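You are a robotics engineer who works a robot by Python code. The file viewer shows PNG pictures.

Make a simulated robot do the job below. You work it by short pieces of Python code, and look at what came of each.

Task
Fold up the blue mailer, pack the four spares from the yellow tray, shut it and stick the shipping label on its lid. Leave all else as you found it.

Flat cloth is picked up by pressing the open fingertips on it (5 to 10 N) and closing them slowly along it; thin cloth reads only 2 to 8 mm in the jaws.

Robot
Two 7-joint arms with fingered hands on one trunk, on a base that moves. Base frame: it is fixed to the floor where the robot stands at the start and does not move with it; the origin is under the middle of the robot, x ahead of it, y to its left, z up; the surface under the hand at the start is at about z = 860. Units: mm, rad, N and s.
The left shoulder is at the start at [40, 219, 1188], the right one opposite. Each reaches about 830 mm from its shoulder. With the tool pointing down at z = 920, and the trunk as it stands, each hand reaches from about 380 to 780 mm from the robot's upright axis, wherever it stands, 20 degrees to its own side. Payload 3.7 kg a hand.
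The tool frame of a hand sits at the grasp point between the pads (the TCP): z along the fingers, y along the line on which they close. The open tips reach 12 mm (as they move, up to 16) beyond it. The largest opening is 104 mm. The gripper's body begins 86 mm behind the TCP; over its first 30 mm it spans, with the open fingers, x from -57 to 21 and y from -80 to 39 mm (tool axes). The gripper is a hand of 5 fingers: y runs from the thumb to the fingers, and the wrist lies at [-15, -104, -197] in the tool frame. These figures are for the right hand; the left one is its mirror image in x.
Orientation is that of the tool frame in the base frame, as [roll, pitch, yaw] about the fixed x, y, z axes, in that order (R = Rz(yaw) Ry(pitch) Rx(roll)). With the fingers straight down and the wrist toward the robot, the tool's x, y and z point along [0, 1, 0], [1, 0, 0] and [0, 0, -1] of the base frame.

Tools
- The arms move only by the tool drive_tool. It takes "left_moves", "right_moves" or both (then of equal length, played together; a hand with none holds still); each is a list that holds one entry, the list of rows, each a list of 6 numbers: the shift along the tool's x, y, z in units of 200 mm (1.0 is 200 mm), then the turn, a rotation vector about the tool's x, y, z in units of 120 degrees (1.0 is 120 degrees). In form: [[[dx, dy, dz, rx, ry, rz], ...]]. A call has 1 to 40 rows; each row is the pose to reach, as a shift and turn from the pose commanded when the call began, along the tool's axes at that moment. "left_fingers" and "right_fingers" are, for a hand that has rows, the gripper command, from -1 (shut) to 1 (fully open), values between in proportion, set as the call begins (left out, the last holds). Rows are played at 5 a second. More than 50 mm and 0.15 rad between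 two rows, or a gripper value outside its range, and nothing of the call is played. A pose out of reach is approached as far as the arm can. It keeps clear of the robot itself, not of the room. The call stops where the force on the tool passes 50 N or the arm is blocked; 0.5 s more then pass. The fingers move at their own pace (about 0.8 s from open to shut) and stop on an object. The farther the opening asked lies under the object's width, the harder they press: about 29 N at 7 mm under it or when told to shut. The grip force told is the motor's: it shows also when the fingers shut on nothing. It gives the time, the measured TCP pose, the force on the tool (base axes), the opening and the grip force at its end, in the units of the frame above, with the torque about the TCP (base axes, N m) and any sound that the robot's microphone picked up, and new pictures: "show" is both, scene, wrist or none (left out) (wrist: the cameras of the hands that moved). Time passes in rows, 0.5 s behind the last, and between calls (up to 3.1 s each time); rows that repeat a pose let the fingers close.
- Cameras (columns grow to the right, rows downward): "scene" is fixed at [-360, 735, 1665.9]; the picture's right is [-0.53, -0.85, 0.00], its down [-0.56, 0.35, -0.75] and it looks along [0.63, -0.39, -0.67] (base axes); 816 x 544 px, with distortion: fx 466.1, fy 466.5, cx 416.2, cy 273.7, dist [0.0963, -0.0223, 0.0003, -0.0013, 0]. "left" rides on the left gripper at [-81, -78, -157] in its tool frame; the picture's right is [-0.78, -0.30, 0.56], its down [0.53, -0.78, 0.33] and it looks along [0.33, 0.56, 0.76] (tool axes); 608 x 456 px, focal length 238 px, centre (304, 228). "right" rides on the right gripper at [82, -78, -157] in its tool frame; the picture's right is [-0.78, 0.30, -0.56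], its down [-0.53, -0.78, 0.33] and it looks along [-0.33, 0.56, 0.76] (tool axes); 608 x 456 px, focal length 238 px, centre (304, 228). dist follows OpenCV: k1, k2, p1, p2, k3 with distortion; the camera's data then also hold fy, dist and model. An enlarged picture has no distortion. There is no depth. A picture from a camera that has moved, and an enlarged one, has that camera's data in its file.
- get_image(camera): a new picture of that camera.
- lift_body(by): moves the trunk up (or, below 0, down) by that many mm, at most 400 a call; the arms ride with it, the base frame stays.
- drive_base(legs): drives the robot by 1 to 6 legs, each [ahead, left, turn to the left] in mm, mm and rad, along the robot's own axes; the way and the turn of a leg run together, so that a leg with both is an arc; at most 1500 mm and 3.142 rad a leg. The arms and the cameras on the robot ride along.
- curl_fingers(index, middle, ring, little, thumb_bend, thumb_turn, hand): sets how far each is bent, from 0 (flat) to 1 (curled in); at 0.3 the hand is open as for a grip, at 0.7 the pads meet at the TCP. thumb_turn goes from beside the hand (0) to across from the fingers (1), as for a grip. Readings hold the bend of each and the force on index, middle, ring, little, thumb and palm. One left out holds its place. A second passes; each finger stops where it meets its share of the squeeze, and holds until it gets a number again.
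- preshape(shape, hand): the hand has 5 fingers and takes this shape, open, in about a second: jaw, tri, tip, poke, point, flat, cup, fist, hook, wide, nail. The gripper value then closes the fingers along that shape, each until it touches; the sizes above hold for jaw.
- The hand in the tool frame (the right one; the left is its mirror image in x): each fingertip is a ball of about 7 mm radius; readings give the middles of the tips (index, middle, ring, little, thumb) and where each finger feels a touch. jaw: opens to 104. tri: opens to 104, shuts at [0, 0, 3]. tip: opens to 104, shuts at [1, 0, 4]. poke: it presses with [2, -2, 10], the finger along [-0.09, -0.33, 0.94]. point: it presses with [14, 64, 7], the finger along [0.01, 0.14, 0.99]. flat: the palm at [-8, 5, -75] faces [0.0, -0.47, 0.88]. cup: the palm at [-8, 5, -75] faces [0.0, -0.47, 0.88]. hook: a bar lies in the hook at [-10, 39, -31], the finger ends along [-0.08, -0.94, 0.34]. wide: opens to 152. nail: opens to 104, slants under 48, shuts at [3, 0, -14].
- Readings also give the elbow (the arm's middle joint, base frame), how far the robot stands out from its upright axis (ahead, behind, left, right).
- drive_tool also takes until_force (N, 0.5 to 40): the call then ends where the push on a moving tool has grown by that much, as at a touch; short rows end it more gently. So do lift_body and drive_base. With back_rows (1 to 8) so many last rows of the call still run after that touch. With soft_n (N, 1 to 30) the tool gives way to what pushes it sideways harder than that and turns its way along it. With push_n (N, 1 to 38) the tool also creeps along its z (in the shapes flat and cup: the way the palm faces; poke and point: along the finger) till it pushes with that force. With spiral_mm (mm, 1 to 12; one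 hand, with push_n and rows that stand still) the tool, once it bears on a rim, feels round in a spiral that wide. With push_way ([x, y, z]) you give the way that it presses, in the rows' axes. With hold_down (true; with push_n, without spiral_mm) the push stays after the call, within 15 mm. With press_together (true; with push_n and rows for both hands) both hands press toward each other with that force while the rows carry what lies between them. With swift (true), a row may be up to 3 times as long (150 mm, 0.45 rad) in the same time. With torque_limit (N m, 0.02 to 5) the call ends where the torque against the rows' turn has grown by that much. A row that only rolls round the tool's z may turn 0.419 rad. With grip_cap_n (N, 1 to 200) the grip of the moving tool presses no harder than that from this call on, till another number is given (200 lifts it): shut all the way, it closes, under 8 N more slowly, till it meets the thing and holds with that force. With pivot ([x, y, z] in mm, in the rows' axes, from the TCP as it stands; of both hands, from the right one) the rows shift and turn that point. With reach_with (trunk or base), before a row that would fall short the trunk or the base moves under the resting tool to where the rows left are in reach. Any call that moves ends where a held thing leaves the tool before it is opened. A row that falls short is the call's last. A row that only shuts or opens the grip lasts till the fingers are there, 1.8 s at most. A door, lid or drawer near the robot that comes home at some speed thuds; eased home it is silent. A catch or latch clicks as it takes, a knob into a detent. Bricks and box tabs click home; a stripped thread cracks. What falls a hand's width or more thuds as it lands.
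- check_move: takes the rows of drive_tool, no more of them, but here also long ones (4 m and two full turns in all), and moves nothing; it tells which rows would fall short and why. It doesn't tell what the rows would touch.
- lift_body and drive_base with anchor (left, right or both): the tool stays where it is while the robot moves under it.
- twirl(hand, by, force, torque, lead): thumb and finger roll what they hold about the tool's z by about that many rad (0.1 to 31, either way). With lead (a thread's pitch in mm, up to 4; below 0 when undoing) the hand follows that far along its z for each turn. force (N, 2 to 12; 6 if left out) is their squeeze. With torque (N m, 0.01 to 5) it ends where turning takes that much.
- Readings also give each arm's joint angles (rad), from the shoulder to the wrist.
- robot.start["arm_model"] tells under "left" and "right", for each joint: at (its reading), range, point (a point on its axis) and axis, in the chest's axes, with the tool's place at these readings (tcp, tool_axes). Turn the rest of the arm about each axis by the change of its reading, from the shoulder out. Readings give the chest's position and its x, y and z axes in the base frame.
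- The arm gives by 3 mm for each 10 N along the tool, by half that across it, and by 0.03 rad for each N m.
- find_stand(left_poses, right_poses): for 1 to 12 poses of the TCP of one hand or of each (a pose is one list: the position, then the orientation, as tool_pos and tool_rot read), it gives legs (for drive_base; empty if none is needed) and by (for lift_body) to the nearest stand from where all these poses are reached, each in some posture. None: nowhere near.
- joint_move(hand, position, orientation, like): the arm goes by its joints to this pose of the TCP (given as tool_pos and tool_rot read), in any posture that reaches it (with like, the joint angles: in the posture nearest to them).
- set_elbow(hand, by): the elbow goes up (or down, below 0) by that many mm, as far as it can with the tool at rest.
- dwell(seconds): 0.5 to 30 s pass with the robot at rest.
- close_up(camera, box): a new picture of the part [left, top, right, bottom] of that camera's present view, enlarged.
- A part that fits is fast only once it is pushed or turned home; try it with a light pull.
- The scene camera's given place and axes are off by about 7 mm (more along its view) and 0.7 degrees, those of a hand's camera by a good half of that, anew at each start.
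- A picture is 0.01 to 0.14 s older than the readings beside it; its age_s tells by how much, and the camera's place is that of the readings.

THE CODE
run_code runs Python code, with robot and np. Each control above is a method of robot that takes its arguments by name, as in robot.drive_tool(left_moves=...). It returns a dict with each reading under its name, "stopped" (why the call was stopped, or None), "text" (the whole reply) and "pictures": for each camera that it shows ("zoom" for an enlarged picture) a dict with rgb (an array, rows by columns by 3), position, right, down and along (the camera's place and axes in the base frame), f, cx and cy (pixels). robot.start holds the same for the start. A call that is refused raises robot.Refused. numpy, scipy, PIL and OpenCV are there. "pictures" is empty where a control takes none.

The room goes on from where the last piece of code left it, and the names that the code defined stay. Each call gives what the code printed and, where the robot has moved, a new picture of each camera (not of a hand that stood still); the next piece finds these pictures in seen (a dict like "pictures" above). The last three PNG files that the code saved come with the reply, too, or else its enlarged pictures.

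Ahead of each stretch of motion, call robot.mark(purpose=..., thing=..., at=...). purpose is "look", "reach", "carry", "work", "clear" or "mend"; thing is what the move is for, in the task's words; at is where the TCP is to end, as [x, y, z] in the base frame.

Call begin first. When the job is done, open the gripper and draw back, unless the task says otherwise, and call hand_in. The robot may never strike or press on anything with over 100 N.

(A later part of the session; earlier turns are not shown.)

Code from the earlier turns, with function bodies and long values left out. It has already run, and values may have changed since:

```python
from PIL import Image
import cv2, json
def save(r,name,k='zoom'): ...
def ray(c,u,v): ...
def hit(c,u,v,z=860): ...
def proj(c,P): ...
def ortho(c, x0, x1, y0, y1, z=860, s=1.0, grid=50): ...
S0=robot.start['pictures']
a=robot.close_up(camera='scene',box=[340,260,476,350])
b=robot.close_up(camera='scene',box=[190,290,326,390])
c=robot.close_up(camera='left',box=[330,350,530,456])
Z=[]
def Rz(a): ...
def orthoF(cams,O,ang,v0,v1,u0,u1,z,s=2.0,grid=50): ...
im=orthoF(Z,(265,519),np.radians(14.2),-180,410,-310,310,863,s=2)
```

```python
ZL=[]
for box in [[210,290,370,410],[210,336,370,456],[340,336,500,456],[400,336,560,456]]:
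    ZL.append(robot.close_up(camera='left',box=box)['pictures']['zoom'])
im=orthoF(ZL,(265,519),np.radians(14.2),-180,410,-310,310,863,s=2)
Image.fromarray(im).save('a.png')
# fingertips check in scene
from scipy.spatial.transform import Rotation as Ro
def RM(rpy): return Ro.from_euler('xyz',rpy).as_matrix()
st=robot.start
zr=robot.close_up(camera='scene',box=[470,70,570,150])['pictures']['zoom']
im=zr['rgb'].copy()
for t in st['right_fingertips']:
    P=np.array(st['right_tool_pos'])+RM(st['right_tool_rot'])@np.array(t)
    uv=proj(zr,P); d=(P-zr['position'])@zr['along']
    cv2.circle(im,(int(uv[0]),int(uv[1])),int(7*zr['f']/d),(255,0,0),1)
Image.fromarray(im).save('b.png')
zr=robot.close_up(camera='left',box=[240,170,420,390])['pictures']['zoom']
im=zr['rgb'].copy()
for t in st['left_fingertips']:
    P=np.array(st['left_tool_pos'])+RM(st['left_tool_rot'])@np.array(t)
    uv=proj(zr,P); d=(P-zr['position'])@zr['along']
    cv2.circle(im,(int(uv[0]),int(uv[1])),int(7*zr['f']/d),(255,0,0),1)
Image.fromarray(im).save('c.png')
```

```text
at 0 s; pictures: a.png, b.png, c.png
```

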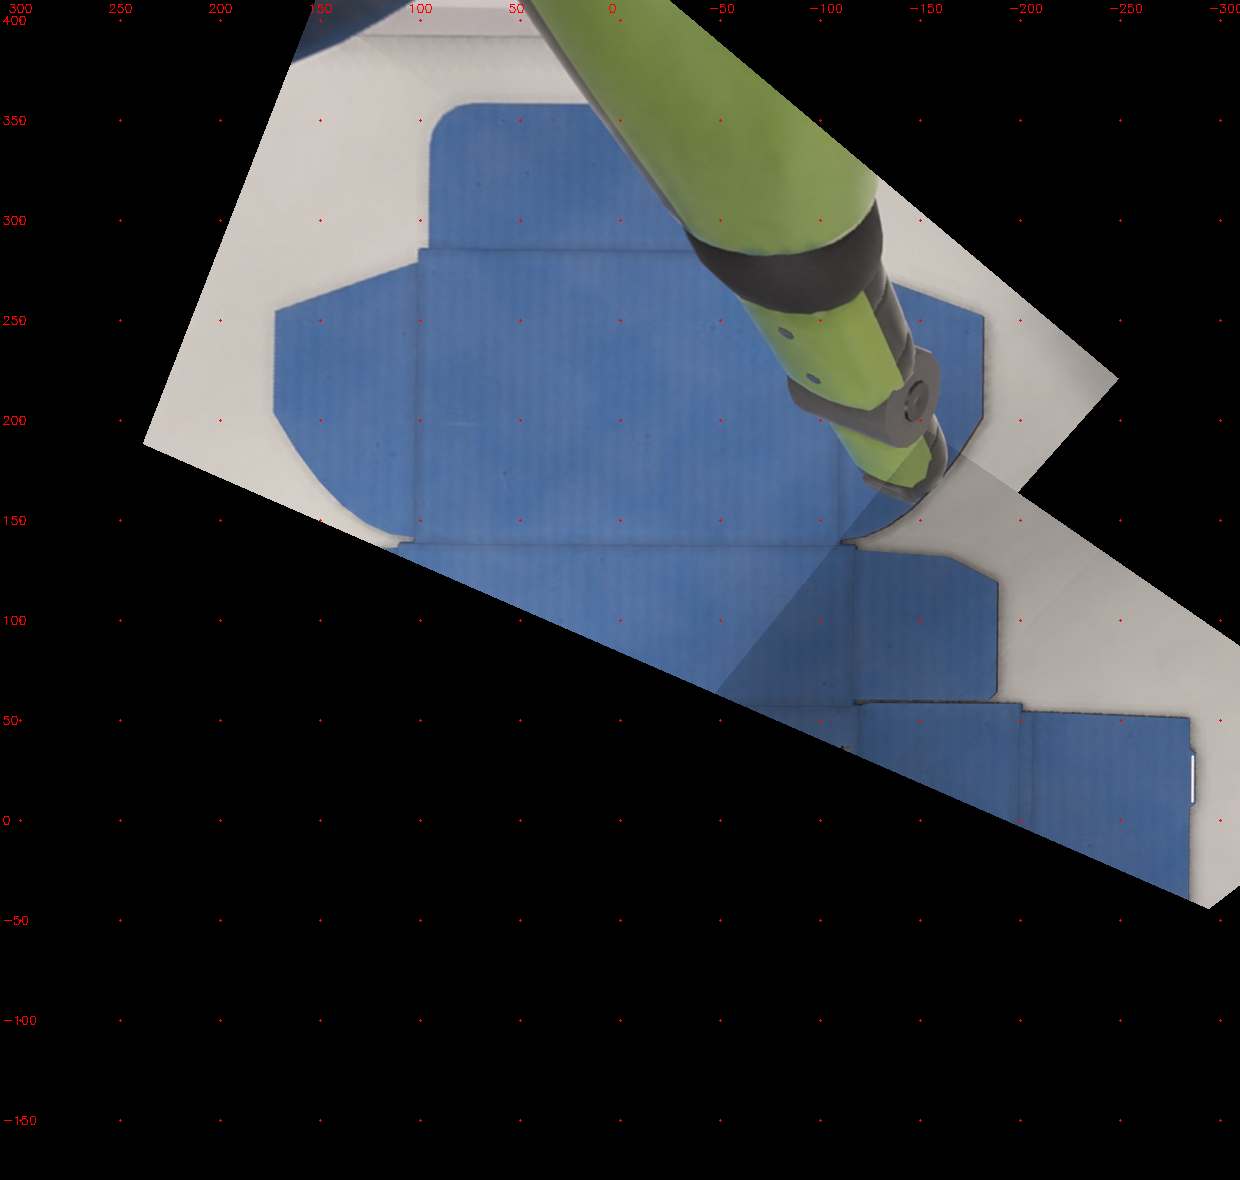

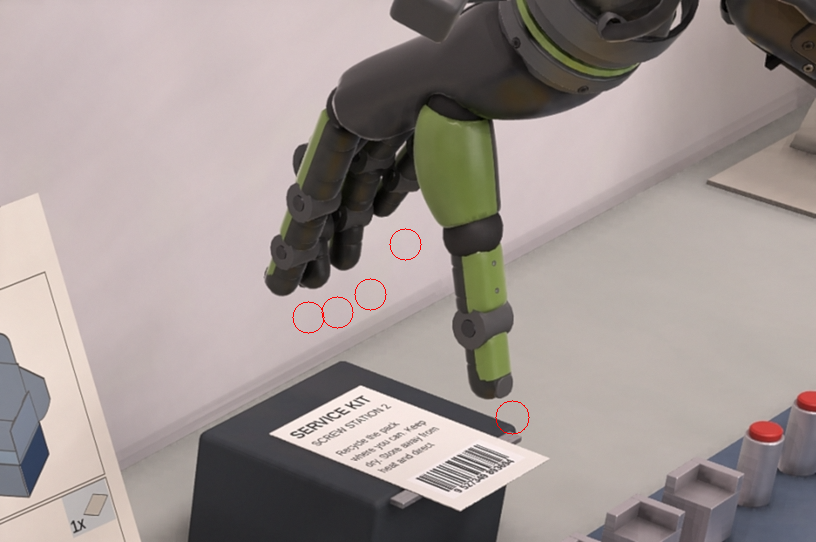

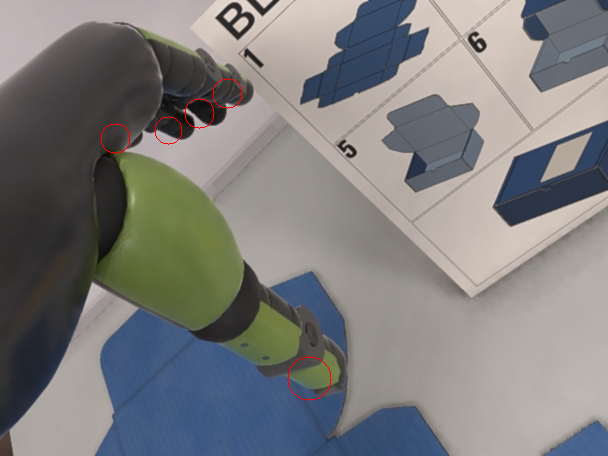

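```python
from scipy.optimize import least_squares
AM=robot.start['arm_model']
def fk(side,q,pts=False):
    m=AM[side]; R=np.eye(3); t=np.zeros(3); P=[]
    for i in range(7):
        p=np.array(m['point'][i]); a=np.array(m['axis'][i]); a=a/np.linalg.norm(a)
        P.append(R@p+t)
        Ri=Ro.from_rotvec(a*(q[i]-m['at'][i])).as_matrix()
        t=R@(p-Ri@p)+t; R=R@Ri
    T=R@np.array(m['tcp'])+t; RT=R@np.array(m['tool_axes']).T
    return (T,RT,P) if pts else (T,RT)
def ik(side,T,RT,q0,wreg=0.5,margin=0.08):
    rg=np.array(AM[side]['range']); lo=rg[:,0]+margin; hi=rg[:,1]-margin
    q0=np.clip(q0,lo+1e-3,hi-1e-3)
    def f(q):
        t,R=fk(side,q)
        return np.r_[t-T,200*Ro.from_matrix(R@RT.T).as_rotvec(),wreg*(q-q0)]
    s=least_squares(f,q0,bounds=(lo,hi),max_nfev=60)
    return s.x,np.linalg.norm(s.fun[:3]),np.linalg.norm(s.fun[3:6])/200
D0=np.array([[0,1,0],[1,0,0],[0,0,-1.]]).T
def Rx(a): c,s=np.cos(a),np.sin(a); return np.array([[1,0,0],[0,c,-s],[0,s,c]])
def Ry(a): c,s=np.cos(a),np.sin(a); return np.array([[c,0,s],[0,1,0],[-s,0,c]])
rad=np.radians
def ori(yaw=0,tilt=0,lean=0):
    # yaw: where tool y points (deg, left +); tilt>0: fingers swing forward (wrist lower); lean>0: fingers swing to the left of that heading
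    return Rz(rad(yaw))@Rx(rad(lean))@Ry(-rad(tilt))@D0
qL=np.array(st['left_joint angles']); qR=np.array(st['right_joint angles'])
for dist in (450,500,550):
  print('dist',dist)
  for side,q0,name,v,u,w,o in [('left',qL,'hold',30,60,10,(-60,0)),('right',qR,'front',-140,-40,10,(0,15)),('right',qR,'front2',-20,-40,60,(0,15)),
     ('right',qR,'hold',-30,-50,10,(60,0)),('left',qL,'dust',240,170,10,(-90,20)),('left',qL,'dust40',240,120,10,(-90,45)),('left',qL,'back',50,90,60,(-90,45)),
     ('left',qL,'sideend',0,280,10,(-90,15)),('left',qL,'sidepinch',0,115,20,(-90,0)),('left',qL,'sidetop',0,100,170,(-90,0)),('right',qR,'sideend',0,-280,10,(90,15)),('right',qR,'sidepinch',0,-115,20,(90,0))]:
    T=np.array([v+dist-3,u,865+w-1188.]); q,e1,e2=ik(side,T,ori(*o),q0)
    _,_,P=fk(side,q,True)
    print(side,name,np.round(q,2),round(e1,1),round(e2,3),'elbow',np.round(P[3]))
def tri(cs,uvs):
    A=np.zeros((3,3)); b=np.zeros(3)
    for c,uv in zip(cs,uvs):
        d=ray(c,*uv); M=np.eye(3)-np.outer(d,d); A+=M; b+=M@np.array(c['position'])
    P=np.linalg.solve(A,b)
    return P,[float(np.linalg.norm(np.cross(P-c['position'],ray(c,*uv)))) for c,uv in zip(cs,uvs)]
print('card top right',tri([S0['scene'],S0['right']],[(467,99),(297,105)]))
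print('card bottom right',tri([S0['scene'],S0['right']],[(494,201),(185,294)]))
```

```text
dist 450
left hold [ 0.87  0.59 -0.99  1.75  1.1  -1.14 -0.12] 0.0 0.0 elbow [ 253.  380. -167.]
right front [ 1.49  0.11 -2.24  2.43 -2.73  1.93 -0.69] 0.0 0.0 elbow [ 352. -240.  -35.]
right front2 [ 1.34  0.46 -1.74  2.23 -2.78  1.7  -1.37] 0.0 0.0 elbow [ 321. -343.  -69.]
right hold [ 1.1   0.73 -1.4   1.99 -2.08  0.94 -2.92] 0.0 0.0 elbow [ 261. -417. -109.]
left dust [ 1.29  0.22 -1.08  0.13  2.09 -1.34 -1.84] 37.6 0.207 elbow [341. 271. -75.]
left dust40 [ 1.17  0.21 -0.98  0.13  2.42 -1.37 -1.95] 48.3 0.267 elbow [ 331.  269. -109.]
left back [ 0.6   0.38 -0.29  1.23  1.89 -1.47 -1.38] 0.0 0.0 elbow [ 222.  331. -232.]
left sideend [ 0.63  0.91 -0.57  1.36  1.92 -1.47 -1.43] 0.0 0.0 elbow [ 170.  462. -153.]
left sidepinch [ 0.8   0.63 -0.79  1.68  1.46 -1.4  -0.83] 0.0 0.0 elbow [ 236.  395. -173.]
left sidetop [ 1.07  0.55 -0.68  1.73  1.57 -1.67 -0.57] 0.0 0.0 elbow [ 287.  374. -119.]
right sideend [ 1.54  0.85 -2.49  1.06 -2.78 -1.27 -2.34] 31.6 0.32 elbow [ 255. -450.  -22.]
right sidepinch [ 1.93  0.62 -2.49  1.99 -2.04  0.16 -2.92] 25.4 0.288 elbow [ 291. -393.   81.]
dist 500
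left hold [ 0.92  0.49 -0.96  1.52  1.15 -1.15 -0.27] 0.0 0.0 elbow [ 273.  353. -164.]
right front [ 1.49  0.26 -2.16  2.33 -2.78  1.77 -0.89] 0.0 0.0 elbow [ 346. -284.  -33.]
right front2 [ 1.29  0.48 -1.63  2.07 -2.78  1.57 -1.51] 0.0 0.0 elbow [ 317. -348.  -79.]
right hold [ 1.55  0.63 -1.93  1.79 -1.81  0.57 -2.92] 0.0 0.0 elbow [ 304. -392.  -11.]
left dust [ 1.31  0.21 -1.21  0.13  2.21 -1.21 -1.85] 60.5 0.323 elbow [343. 265. -72.]
left dust40 [ 1.2   0.19 -1.02  0.13  2.45 -1.24 -1.94] 70.4 0.379 elbow [ 334.  263. -103.]
left back [ 0.79  0.28 -0.27  0.89  1.82 -1.56 -1.5 ] 0.0 0.0 elbow [ 269.  302. -200.]
left sideend [ 0.79  0.76 -0.59  1.09  1.83 -1.57 -1.5 ] 0.0 0.0 elbow [ 219.  429. -154.]
left sidepinch [ 0.88  0.52 -0.78  1.43  1.45 -1.45 -0.95] 0.0 0.0 elbow [ 264.  364. -167.]
left sidetop [ 1.16  0.49 -0.74  1.48  1.57 -1.65 -0.72] 0.0 0.0 elbow [ 306.  355. -100.]
right sideend [ 1.27  0.45 -2.49  0.11 -2.78 -1.81 -2.06] 31.8 0.196 elbow [ 311. -346. -100.]
right sidepinch [ 1.91  0.57 -2.49  1.86 -2.04  0.1  -2.92] 28.7 0.354 elbow [ 301. -380.   77.]
dist 550
left hold [ 1.    0.38 -0.95  1.25  1.21 -1.13 -0.43] 0.0 0.0 elbow [ 297.  322. -150.]
right front [ 1.51  0.33 -2.11  2.2  -2.78  1.61 -1.01] 0.0 0.0 elbow [ 341. -307.  -27.]
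right front2 [ 1.24  0.46 -1.53  1.89 -2.78  1.46 -1.66] 0.0 0.0 elbow [ 315. -342.  -92.]
right hold [ 1.8   0.43 -2.32  1.63 -1.57  0.27 -2.92] 4.6 0.058 elbow [ 327. -338.   56.]
left dust [ 1.32  0.19 -1.18  0.13  2.19 -1.09 -1.85] 85.3 0.435 elbow [344. 260. -71.]
left dust40 [ 1.22  0.18 -1.11  0.13  2.55 -1.11 -1.95] 94.5 0.487 elbow [336. 257. -98.]
left back [ 1.18  0.18 -0.65  0.14  2.1  -1.62 -1.86] 1.3 0.007 elbow [ 334.  263. -102.]
left sideend [ 0.96  0.54 -0.44  0.7   1.57 -1.71 -1.65] 0.0 0.0 elbow [ 274.  374. -142.]
left sidepinch [ 0.98  0.4  -0.76  1.14  1.42 -1.48 -1.1 ] 0.0 0.0 elbow [ 293.  328. -151.]
left sidetop [ 1.23  0.37 -0.7   1.19  1.48 -1.69 -0.88] 0.0 0.0 elbow [325. 320. -86.]
right sideend [ 1.3   0.43 -2.49  0.11 -2.78 -1.7  -2.05] 11.5 0.117 elbow [ 317. -340.  -92.]
right sidepinch [ 1.87  0.52 -2.49  1.72 -2.04  0.04 -2.92] 32.2 0.42 elbow [ 311. -366.   70.]
card top right (array([ 692.53187606,  -95.9921916 , 1135.01782589]), [8.878538619443022, 8.878538619443152])
card bottom right (array([ 544.3248011 , -116.94014688,  877.66176271]), [6.586324264389718, 6.586324264389696])
at 0 s; pictures: none, as the robot has not moved
```

```python
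ZR0=[robot.close_up(camera='right',box=b)['pictures']['zoom'] for b in ([240,180,420,390],[0,200,240,380],[60,300,268,456],[260,190,420,310])]
ZL0=robot.close_up(camera='left',box=[240,170,420,390])['pictures']['zoom']
ZS0=[robot.close_up(camera='scene',box=b)['pictures']['zoom'] for b in ([470,70,570,150],[470,100,590,200],[430,90,530,220],[320,90,420,170])]
def brief(r,sides=('left','right')):
    print('stopped:',r['stopped'],'| t',r['clock'])
    for s in sides:
        if s+'_tool_pos' in r:
            print(s,'pos',r[s+'_tool_pos'],'rot',r[s+'_tool_rot'],'F',r[s+'_contact_force'],'w',r[s+'_gripper_width'],'ff',r[s+'_finger forces'],'q',r[s+'_joint angles'])
phi=rad(14.4)+0.005
d=Rz(-phi/2+0.005)@np.array([-188,401,0])/0.997
robot.mark(purpose='reach',thing='blue mailer',at=[222,818,1138])
r=robot.drive_base(legs=[[float(d[0]),float(d[1]),float(phi)]])
print(r['text'])
```

```text
clock: 3.4
left_tool_pos: [215.6, 817.9, 1138.3]
left_tool_rot: [-3.14, 0.001, 1.833]
left_contact_force: [-0.1, 0.5, -1.1]
left_ft_torque: [-0.05, 0.02, -0.01]
left_gripper_width: 103.4
left_gripper_force: 0.0
left_shape: jaw
left_bend: [0.3, 0.3, 0.3, 0.3, 0.3, 0.97]
left_finger forces: [0.1, 0.0, 0.0, 0.0, 0.0, 0.0]
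left_fingertips: [[-6.7, 57.8, 2.5], [10.8, 59.4, 4.2], [28.1, 59.4, 1.0], [42.6, 56.5, -19.1], [-0.1, -58.9, 1.7]]
left_joint angles: [1.297, 0.96, -0.677, 1.864, 1.131, -1.765, 0.632]
left_elbow: [-94.3, 911.4, 1147.4]
right_tool_pos: [387.3, 374.0, 1105.6]
right_tool_rot: [-3.139, 0.001, 1.835]
right_contact_force: [0.3, -0.1, 0.6]
right_ft_torque: [0.0, 0.0, 0.04]
right_gripper_width: 103.3
right_gripper_force: 0.1
right_shape: jaw
right_bend: [0.3, 0.3, 0.3, 0.3, 0.3, 0.97]
right_finger forces: [0.1, 0.0, 0.1, 0.0, 0.0, 0.0]
right_fingertips: [[5.5, 58.3, 2.5], [-10.6, 58.3, 3.9], [-27.5, 58.3, -0.2], [-42.9, 57.5, -18.4], [-0.1, -59.0, 1.8]]
right_joint angles: [1.419, 0.653, -0.967, 1.751, -2.164, 1.71, -2.281]
right_elbow: [201.3, 91.7, 1157.7]
trunk travel left (down, up): [-425.0, 46.0]
robot x, y, heading: [-191.7, 398.9, 0.262]
stands out: [628.0, 326.0, 552.0, 476.0]
chest position: [-187.5, 398.7, 1186.1]
chest axes: [[0.9653, 0.261, -0.0026], [-0.261, 0.9653, -0.0008], [0.0023, 0.0014, 1.0]]
at 3 s; pictures: scene, right, left, 035_zoom.png, 036_zoom.png, 037_zoom.png
```

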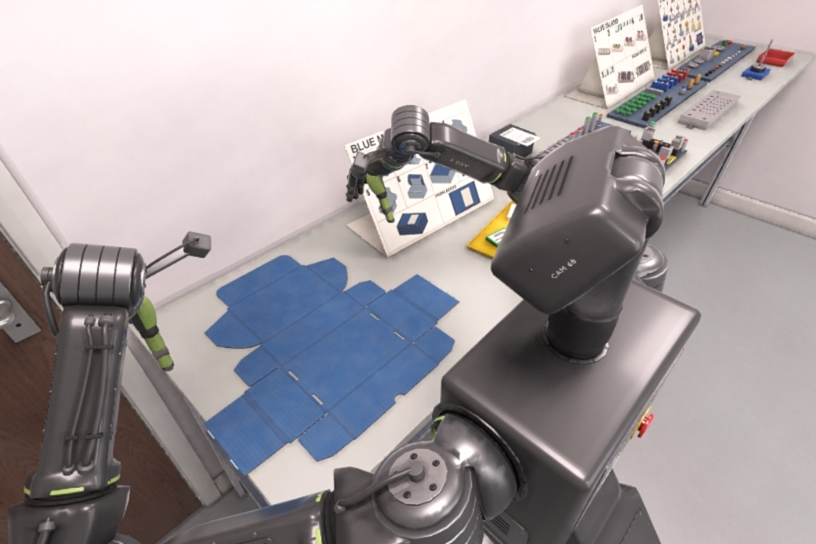

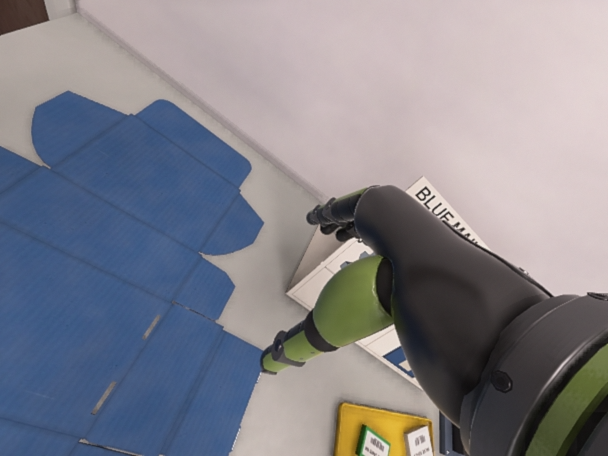

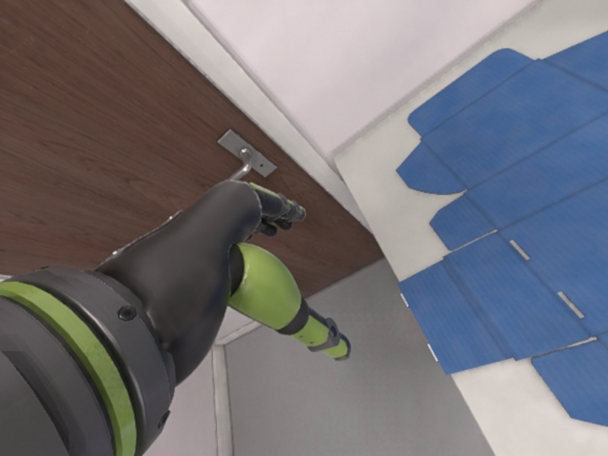

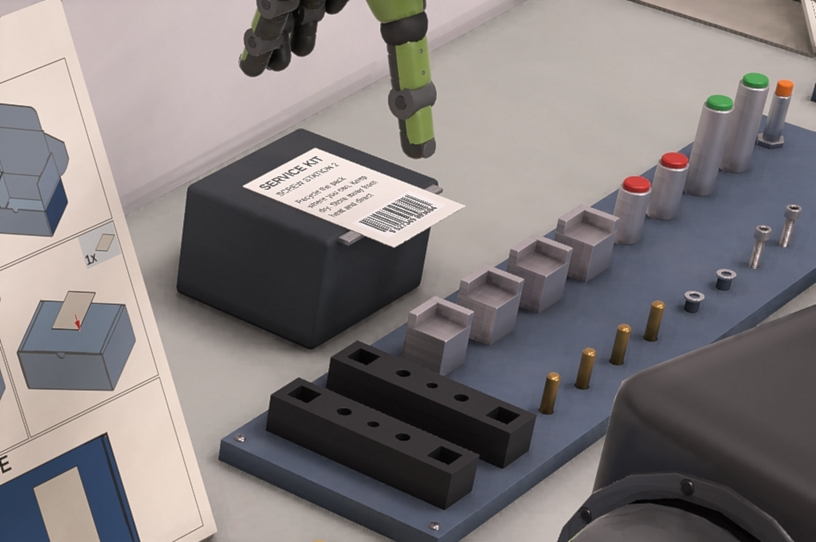

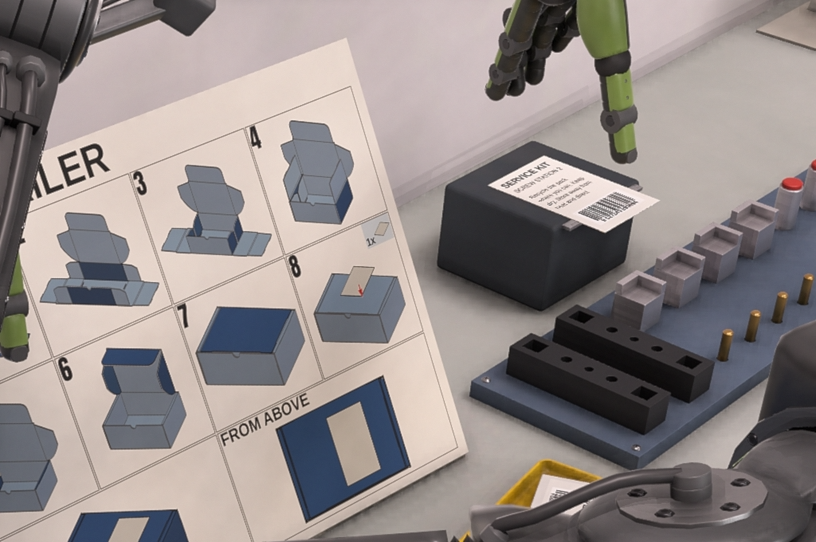

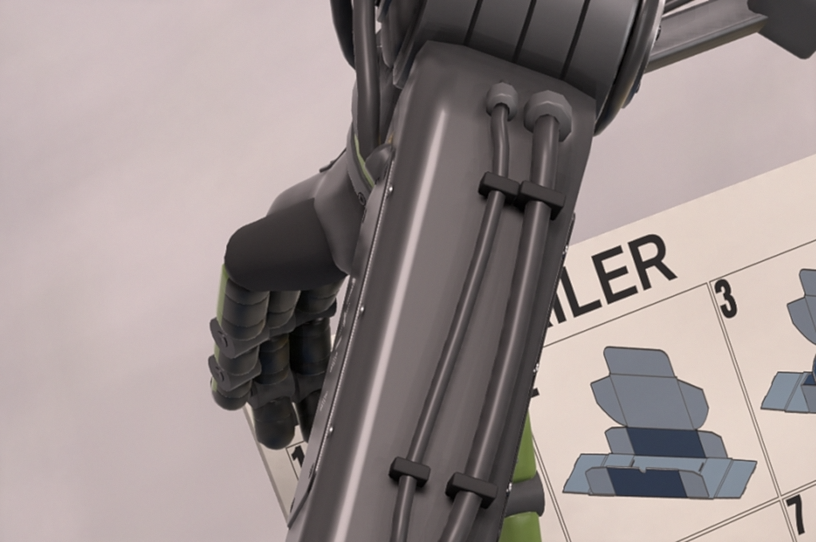

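```python
R1=r
def zooms(cam,boxes): return [robot.close_up(camera=cam,box=[int(x) for x in b])['pictures']['zoom'] for b in boxes]
ZR1=zooms('right',[[l,t,l+160,t+120] for l in (0,130) for t in (80,170,260,336)])
ZL1=zooms('left',[[l,t,l+160,t+120] for l in (380,448) for t in (20,120,220,320)])
ZS1=zooms('scene',[[330,140,420,230],[120,290,210,380]])
F0=((265,519),np.radians(14.2),-180,410,-310,310,863)
OI={n:orthoF(c,*F0,s=2,grid=0) for n,c in dict(S=Z,L0=ZL,L1=ZL1,R1=ZR1).items()}
Image.fromarray(np.hstack([cv2.resize(OI['L1'],None,fx=.6,fy=.6),cv2.resize(OI['R1'],None,fx=.6,fy=.6)])).save('a.png')
def tipsW(r,s): return np.array(r[s+'_tool_pos'])+np.array(r[s+'_fingertips'])@RM(r[s+'_tool_rot']).T
def drawtips(c,r,sides=('left','right')):
    im=c['rgb'].copy()
    for s in sides:
        for P in tipsW(r,s):
            uv=proj(c,P); d=(P-c['position'])@c['along']
            if d>0 and abs(uv).max()<5000: cv2.circle(im,(int(uv[0]),int(uv[1])),int(7*c['f']/d),(255,0,0),1)
    return im
Image.fromarray(np.hstack([drawtips(c,R1) for c in ZS1])).save('b.png')
print([c['rgb'].shape for c in ZS1])
ZT=zooms('right',[[240,320,320,380],[295,190,375,250]])+zooms('left',[[288,310,368,370],[235,185,315,245]])
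Image.fromarray(np.vstack([np.hstack([drawtips(c,R1) for c in ZT[:2]]),np.hstack([drawtips(c,R1) for c in ZT[2:]])])).save('c.png')
```

```text
[(542, 816, 3), (542, 816, 3)]
at 3 s; pictures: a.png, b.png, c.png
```

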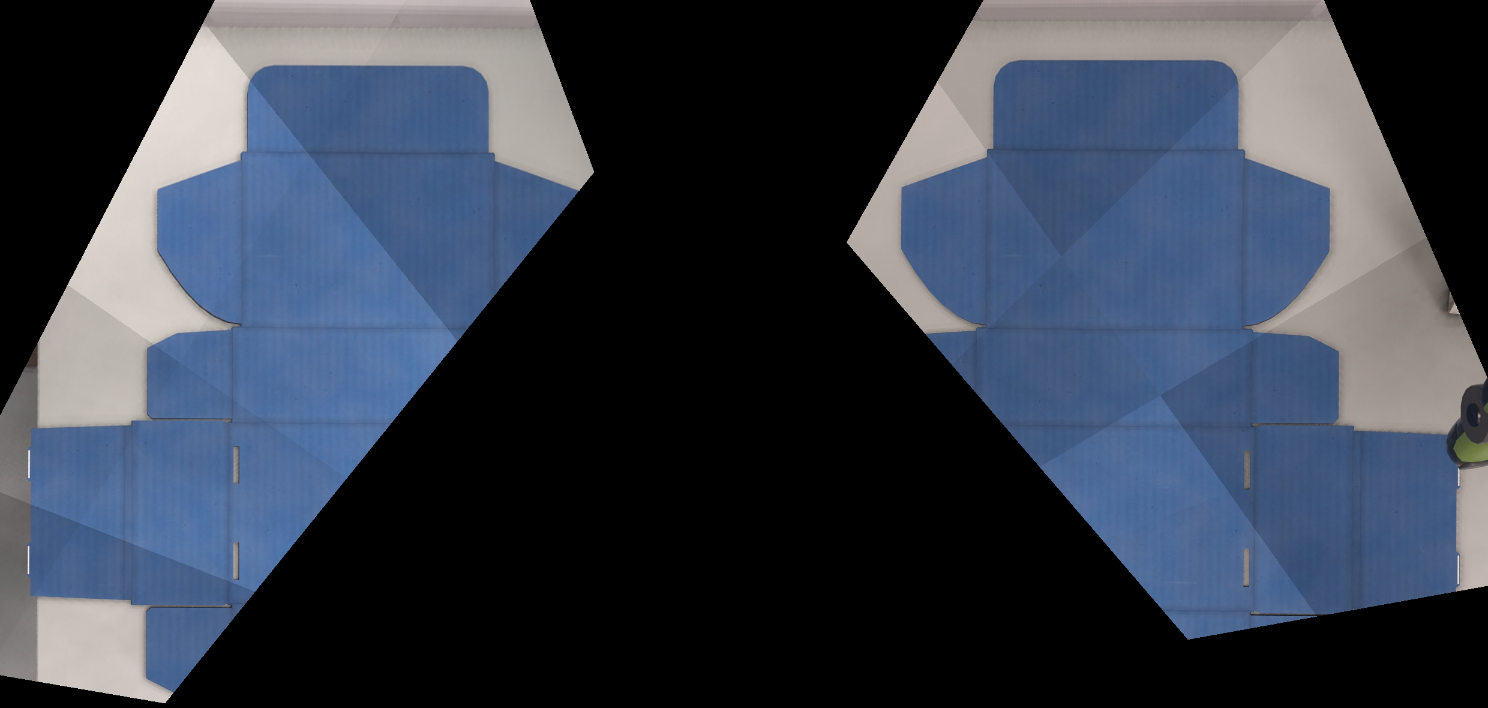

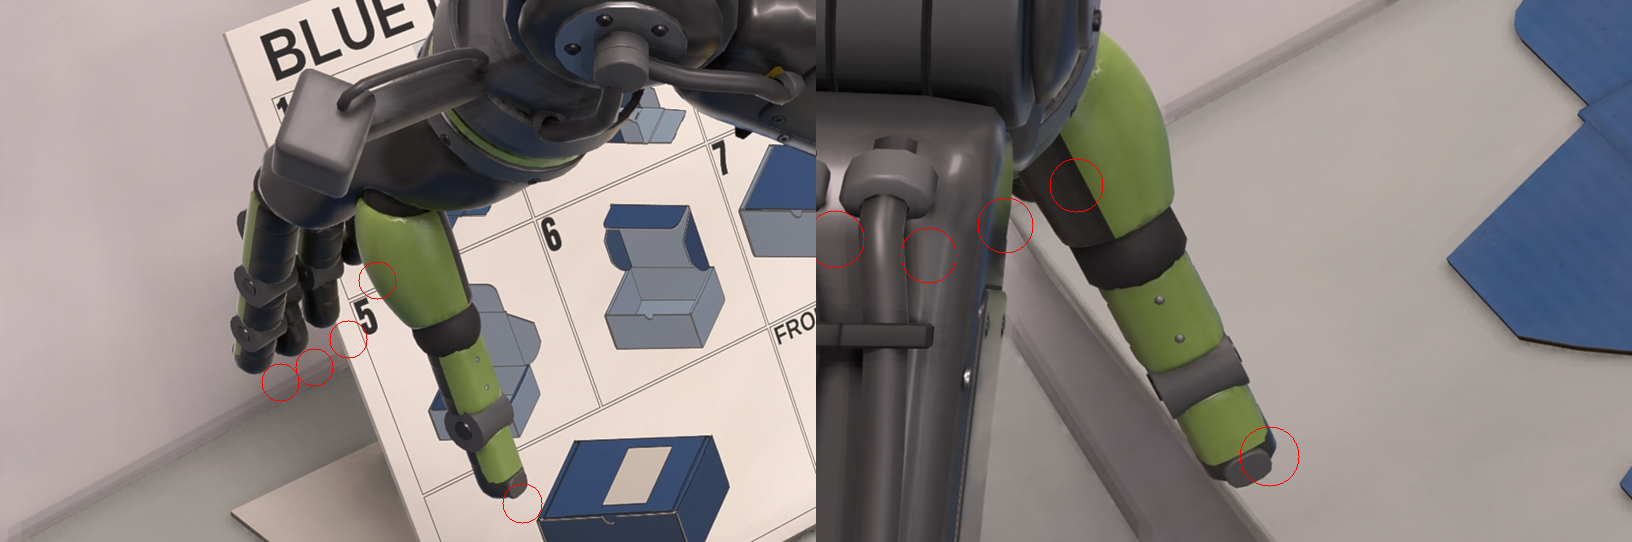

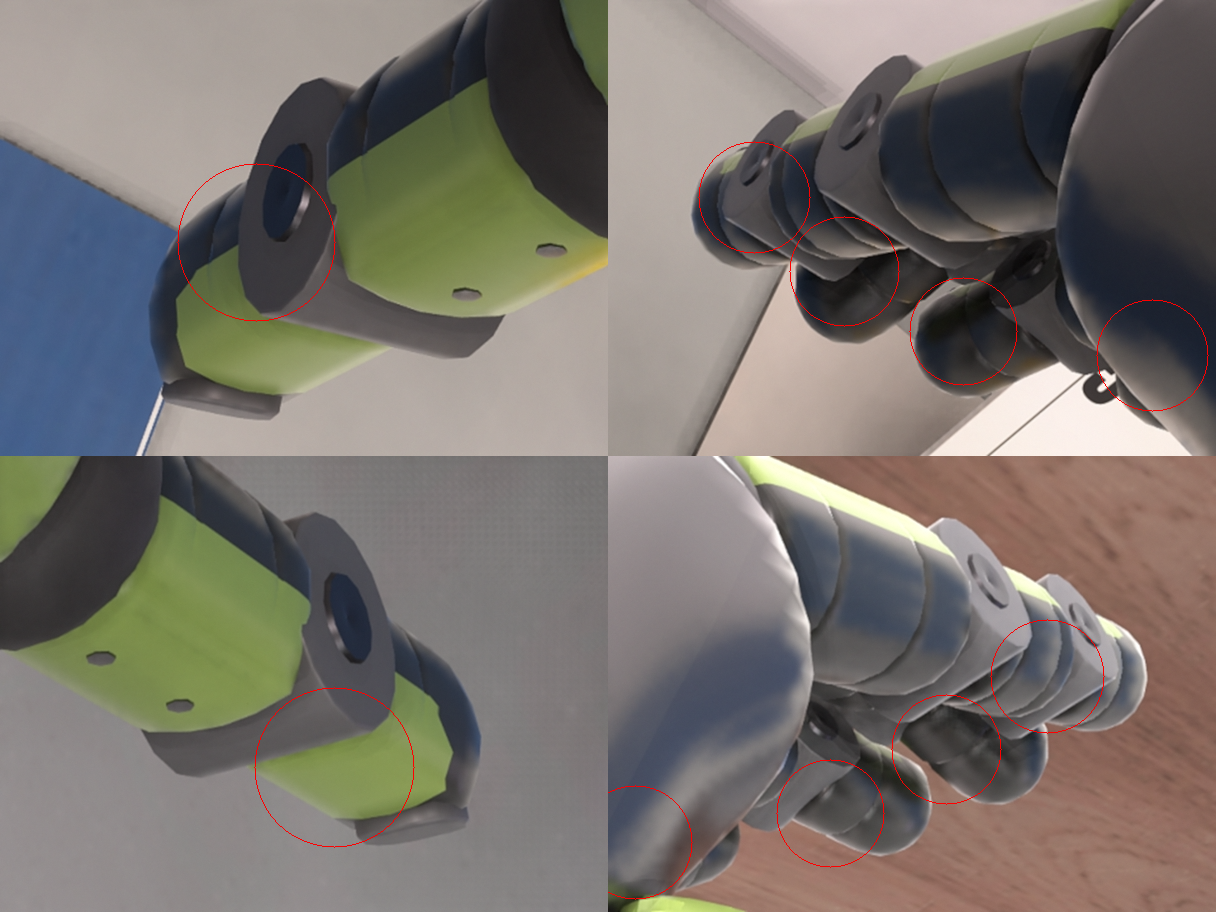

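```python
def bluemask(im):
    f=im.astype(float); return np.clip(((f[...,2]-f[...,0])/(f[...,2]+f[...,0]+1)-0.03)/0.15,0,1)*(f.sum(-1)>150)
pts=[(400,203),(837,199),(255,269),(255,376),(237,545),(240,665),(998,540),(948,515),(996,660),(211,671),(1023,667),(41,686),(1197,680),(41,972),(1195,967),(236,1110),(995,1107),(390,714),(390,776),(390,879),(390,940),(843,712),(843,774),(843,877),(843,938),(420,60),(818,58),(211,982),(1021,978)]
MS=bluemask(OI['S']).astype(np.float32)
def o2w(px,py): return np.array([410-py/2,310-px/2,0])@Rz(F0[1]).T+np.array([265,519,863])
obs=[]
guess={'L0':(8,42),'L1':(10,34),'R1':(10,38)}
for n in ('L0','L1','R1'):
    M=bluemask(OI[n]).astype(np.float32); valid=OI[n].sum(-1)>0
    # global affine first
    for i,(x,y) in enumerate(pts):
        h=22; t=MS[max(y-h,0):y+h,max(x-h,0):x+h]
        gx=x+10+(620-x)*0.022; gy=y+32+(820-y)*0.026
        if n=='R1': gx=x+4+(620-x)*0.015; gy=y+40+(820-y)*0.015
        gx,gy=int(gx),int(gy); w=h+13
        if gx-w<0 or gx+w>M.shape[1] or gy+w>M.shape[0] or not valid[gy-w:gy+w,gx-w:gx+w].all(): continue
        res=cv2.matchTemplate(M[gy-w:gy+w,gx-w:gx+w],t,cv2.TM_CCOEFF_NORMED)
        _,mx,_,l=cv2.minMaxLoc(res)
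        if mx>0.88 and 0<l[0]<res.shape[1]-1 and 0<l[1]<res.shape[0]-1:
            a,b,c=res[l[1],l[0]-1:l[0]+2]; dx=(a-c)/(2*(a-2*b+c)); a,b,c=res[l[1]-1:l[1]+2,l[0]]; dy=(a-c)/(2*(a-2*b+c))
            obs.append((n,i,gx-w+l[0]+h+dx,gy-w+l[1]+h+dy))
for i,(x,y) in enumerate(pts): obs.append(('S',i,x,y))
print(len(obs),{n:sum(o[0]==n for o in obs) for n in OI})
CAM={'S':(Z[0],'scene'),'L0':(ZL[0],'left'),'L1':(ZL1[0],'left'),'R1':(ZR1[0],'right')}
def camR(c): return np.array([c['right'],c['down'],c['along']]).T
def corr(c,p):
    R=camR(c); R2=R@Ro.from_rotvec(p[3:6]).as_matrix(); d=dict(c)
    d['position']=np.array(c['position'])+R@p[:3]; d['right'],d['down'],d['along']=R2.T
    return d
def nrm(c,P): q=(np.array(P)-c['position'])@camR(c); return q[:2]/q[2]
OB=[(CAM[n][0],CAM[n][1],i,nrm(CAM[n][0],o2w(x,y))) for n,i,x,y in obs]
TIP=[]
def addtip(c,name,r,s,k,uv,sig=1.0): TIP.append((c,name,tipsW(r,s)[k],np.array([(uv[0]-c['cx'])/c['f'],(uv[1]-c['cy'])/c['f']]),sig))
addtip(ZT[0],'right',R1,'right',4,(232,305),1.5)
for k,uv in enumerate([(141,213),(243,287),(363,341)]): addtip(ZT[1],'right',R1,'right',k,uv)
addtip(ZT[2],'left',R1,'left',4,(400,292),1.5)
for k,uv in enumerate([(482,219),(383,293),(269,345)]): addtip(ZT[3],'left',R1,'left',k,uv)
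for k,uv in zip((0,1,2,4),[(252,355),(290,338),(322,310),(498,479)]): addtip(ZS1[0],'scene',R1,'right',k,uv,1.5)
addtip(ZS1[1],'scene',R1,'left',4,(427,447),1.5)
for k,uv in zip((0,1,2,4),[(281,279),(314,273),(347,254),(489,381)]): addtip(ZS0[0],'scene',st,'right',k,uv,1.5)
IDX={'scene':0,'left':6,'right':12}
ZTOP=None
def resid(x):
    out=[]; z=x[18]; P=x[19:].reshape(-1,2)
    cc={}
    for c,name,i,uv in OB:
        k=id(c)
        if k not in cc: cc[k]=corr(c,x[IDX[name]:IDX[name]+6])
        Q=np.r_[P[i],z]; out+=list((nrm(cc[k],Q)-uv)*np.linalg.norm(Q-c['position'])/0.5)
    for c,name,Q,uv,sig in TIP:
        c2=corr(c,x[IDX[name]:IDX[name]+6]); out+=list((nrm(c2,Q)-uv)*np.linalg.norm(Q-c['position'])/sig)
    out+=list(x[0:3]/[4,4,7])+list(x[3:6]/rad(.5))
    for k in (6,12): out+=list(x[k:k+3]/[2.5,2.5,4])+list(x[k+3:k+6]/rad(.3))
    if ZTOP is not None: out.append((z-ZTOP)/0.5)
    return np.array(out)
x0=np.r_[np.zeros(18),863,np.array([o2w(*p)[:2] for p in pts]).ravel()]
sol=least_squares(resid,x0,loss='soft_l1'); x=sol.x
for k,v in IDX.items(): print(k,np.round(x[v:v+3],1),np.round(np.degrees(x[v+3:v+6]),2))
print('z',x[18],'rms',np.sqrt(np.mean(sol.fun**2)),np.round(sol.fun[2*len(OB):],1))
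CAL={k:x[v:v+6].copy() for k,v in IDX.items()}
PP=x[19:].reshape(-1,2)
print('angle',np.degrees(np.arctan2(*(PP[13]-PP[14]+PP[11]-PP[12])[::-1]))-90,'centre',PP[17:25].mean(0))
```

```text
63 {'S': 29, 'L0': 9, 'L1': 12, 'R1': 13}
scene [ 3.  -0.6  4.8] [-0.57  0.28  0.19]
left [-4.5  2.4 -4.2] [ 0.51 -0.2  -0.13]
right [ 1.7 -0.9  4.2] [ 0.32 -0.19  0.23]
z 862.6404760120814 rms 0.4985760849111295 [ 0.6 -0.9 -0.1 -0.  -1.3  0.1 -1.2  0.9 -1.  -0.7  0.1  0.  -0.1 -0.3
 -0.1  1.1  0.6 -0.2 -0.4  0.3  0.1  0.2  0.1 -0.7 -1.8 -1.3  1.4 -0.2
  0.4 -0.   0.2  0.2  0.4 -0.6  0.7 -0.1  0.7 -1.1  0.6  0.4 -1.8  1.
 -1.   1.7 -0.7 -0.4  0.7 -0.4  1.   1.1 -0.6  0.8]
angle 13.891690274487232 centre [248.09853069 517.90826094]
at 3 s; pictures: none, as the robot has not moved
```

```python
def C(c,name): return corr(c,CAL[name])
def zc(cam,box): return C(robot.close_up(camera=cam,box=[int(x) for x in box])['pictures']['zoom'],cam)
BO=np.array([248.1,517.9,860.]); BA=rad(13.9)
im=orthoF([C(c,'scene') for c in Z],BO,BA,-250,400,-310,310,862.6,s=2)
Image.fromarray(im).save('a.png')
def W(p): return BO+Rz(BA)@np.array(p,float)
def Bf(P): return (np.array(P,float)-BO)@Rz(BA)
for i,p in enumerate(PP): print(i,pts[i],np.round(Bf(np.r_[p,862.6])[:2],1))
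t=zc('right',[320,380,450,456]); Image.fromarray(t['rgb']).save('b.png')
S1=C(R1['pictures']['scene'],'scene')
Image.fromarray(orthoF([S1,C(R1['pictures']['right'],'right')],BO,BA,-300,450,-800,350,860,s=1)).save('c.png')
```

```text
0 (400, 203) [307.2 107. ]
1 (837, 199) [ 307.  -107.6]
2 (255, 269) [275.  178.6]
3 (255, 376) [221.9 178.5]
4 (237, 545) [139.5 187.4]
5 (240, 665) [ 80.3 185.7]
6 (998, 540) [ 139.4 -187.1]
7 (948, 515) [ 151.8 -162.4]
8 (996, 660) [  80.7 -186.4]
9 (211, 671) [ 77.7 200.2]
10 (1023, 667) [  77.4 -200.1]
11 (41, 686) [ 70.7 284.4]
12 (1197, 680) [  70.3 -284.9]
13 (41, 972) [-70.8 284.2]
14 (1195, 967) [ -70.5 -285. ]
15 (236, 1110) [-139.   187.7]
16 (995, 1107) [-139. -187.]
17 (390, 714) [ 55.7 111.8]
18 (390, 776) [ 25.4 111.7]
19 (390, 879) [-25.4 111.4]
20 (390, 940) [-55.4 111.6]
21 (843, 712) [  55.6 -111.3]
22 (843, 774) [  25.1 -111.5]
23 (843, 877) [ -25.4 -111.7]
24 (843, 938) [ -55.6 -111.9]
25 (420, 60) [376.2  97.9]
26 (818, 58) [375.9 -97.7]
27 (211, 982) [-75.8 200.2]
28 (1021, 978) [ -75.6 -199.5]
Traceback (most recent call last):
  File "code13", line 12, in <module>
    Image.fromarray(orthoF([S1,C(R1['pictures']['right'],'right')],BO,BA,-300,450,-800,350,860,s=1)).save('c.png')
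                                 ~~~~~~~~~~~~~~^^^^^^^^^
KeyError: 'right'
at 3 s; pictures: a.png, b.png
```

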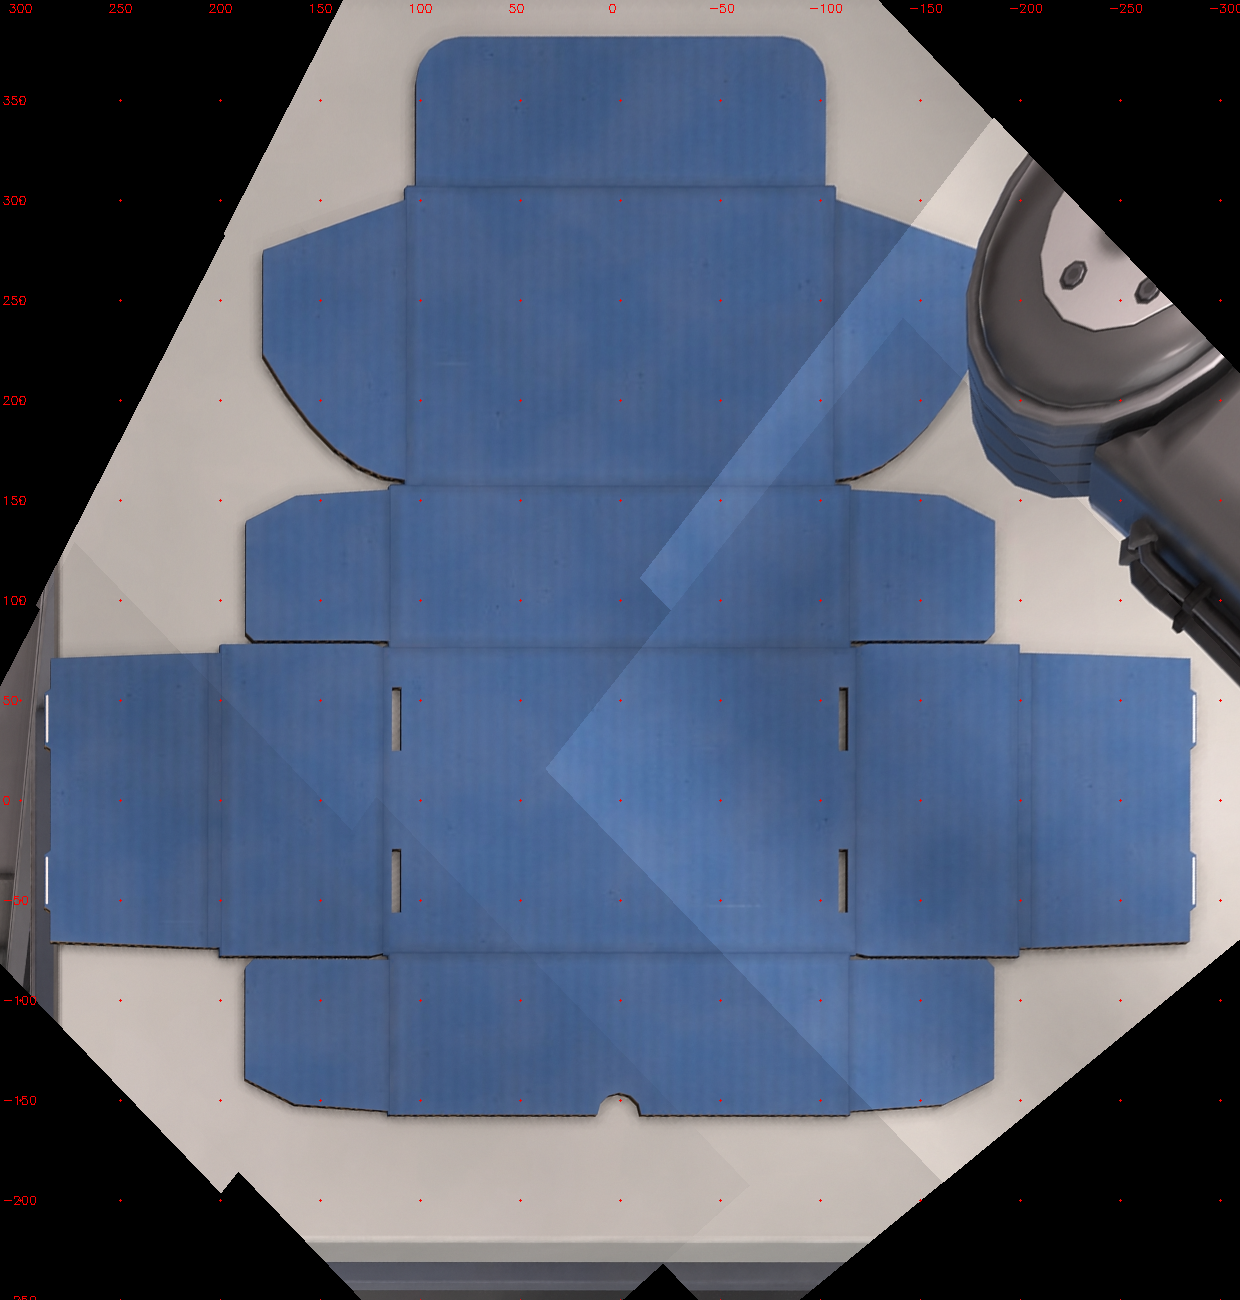

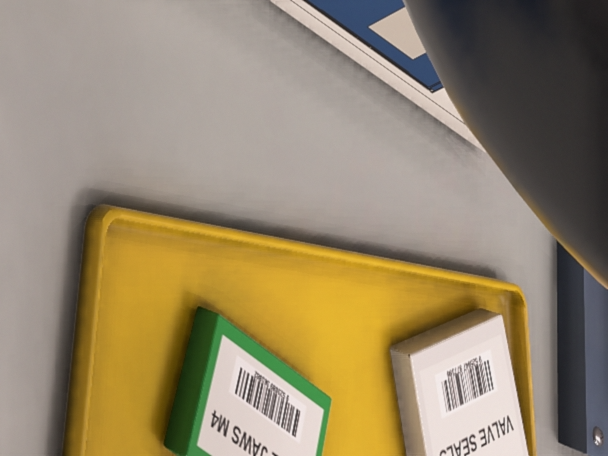

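```python
LAST=R1
def upd(r):
    global LAST
    LAST=r; return r
def chest(r=None):
    r=r or LAST
    return np.array(r['chest position']),np.array(r['chest axes']).T
def OB_(yaw=0,tilt=0,lean=0): return Rz(BA)@ori(yaw,tilt,lean)
def ikw(side,P,R,q0,**k):
    c,A=chest(); return ik(side,A.T@(P-c),A.T@R,np.array(q0),**k)
def fkw(side,q):
    c,A=chest(); T,R,P=fk(side,q,True); return c+A@T,A@R,[c+A@p for p in P]
def rpy(R): return [float(a) for a in Ro.from_matrix(R).as_euler('xyz')]
robot.mark(purpose='reach',thing='blue mailer front wall',at=W([-135,-70,40]).tolist())
r=upd(robot.preshape(shape='nail',hand='right'))
print(r['right_fingertips'],r['right_bend'],r['right_gripper_width'])
qr=np.array(r['right_joint angles']); qu=qr+np.array([0,0,0,0,np.pi,-2*qr[5],np.pi])
for p,o in [((-100,-90,130),(20,8)),((-135,-70,10),(20,8)),((-135,-70,10),(0,8)),((-30,-70,60),(20,8))]:
    q,e1,e2=ikw('right',W(p),OB_(*o),qu); print(p,o,np.round(q,2),round(e1,1),[np.round(Bf(x)) for x in fkw('right',q)[2][3::2]])
q1,_,_=ikw('right',W((-100,-90,130)),OB_(20,8),qu)
for t in np.linspace(0,1,9):
    T,R,P=fkw('right',qr+(q1-qr)*t); print(np.round(Bf(T)),np.round(Bf(P[5])))
a=zc('scene',[335,150,410,230]); b=zc('right',[240,180,420,390])
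Image.fromarray(drawtips(a,r,['right'])).save('a.png'); Image.fromarray(drawtips(b,r,['right'])).save('b.png')
```

```text
[[-0.9, 57.8, 2.3], [-9.0, -3.3, -43.9], [-24.7, -7.1, -51.9], [-36.7, -9.3, -54.6], [-0.1, -59.0, 1.8]] [0.31, 0.92, 0.93, 0.92, 0.3, 0.97] 98.1
(-100, -90, 130) (20, 8) [ 1.36  0.73 -1.37  2.43  0.85 -1.56  1.3 ] 21.9 [array([-162., -423.,  279.]), array([-179., -133.,  323.])]
(-135, -70, 10) (20, 8) [ 0.49  0.61 -1.17  2.43  0.07 -1.59  1.01] 16.3 [array([-271., -393.,   91.]), array([-237., -117.,  186.])]
(-135, -70, 10) (0, 8) [ 1.07  0.48 -1.79  2.43  0.2  -1.93  1.85] 3.2 [array([-154., -353.,  184.]), array([-264.,  -81.,  189.])]
(-30, -70, 60) (20, 8) [ 0.95  0.69 -1.23  2.27  0.45 -1.44  1.09] 0.0 [array([-194., -413.,  182.]), array([-148., -129.,  241.])]
[  98. -174.  247.] [  -6. -191.  444.]
[ 44. -38. 266.] [ -24. -176.  428.]
[-29.  47. 336.] [ -43. -163.  412.]
[-61.  71. 420.] [ -63. -152.  396.]
[-35.  58. 464.] [ -85. -143.  380.]
[ 16.  37. 433.] [-107. -137.  364.]
[ 37.  14. 338.] [-131. -133.  349.]
[  2. -21. 221.] [-155. -132.  335.]
[-80. -82. 130.] [-179. -133.  323.]
at 4 s; pictures: scene, right, a.png, b.png
```

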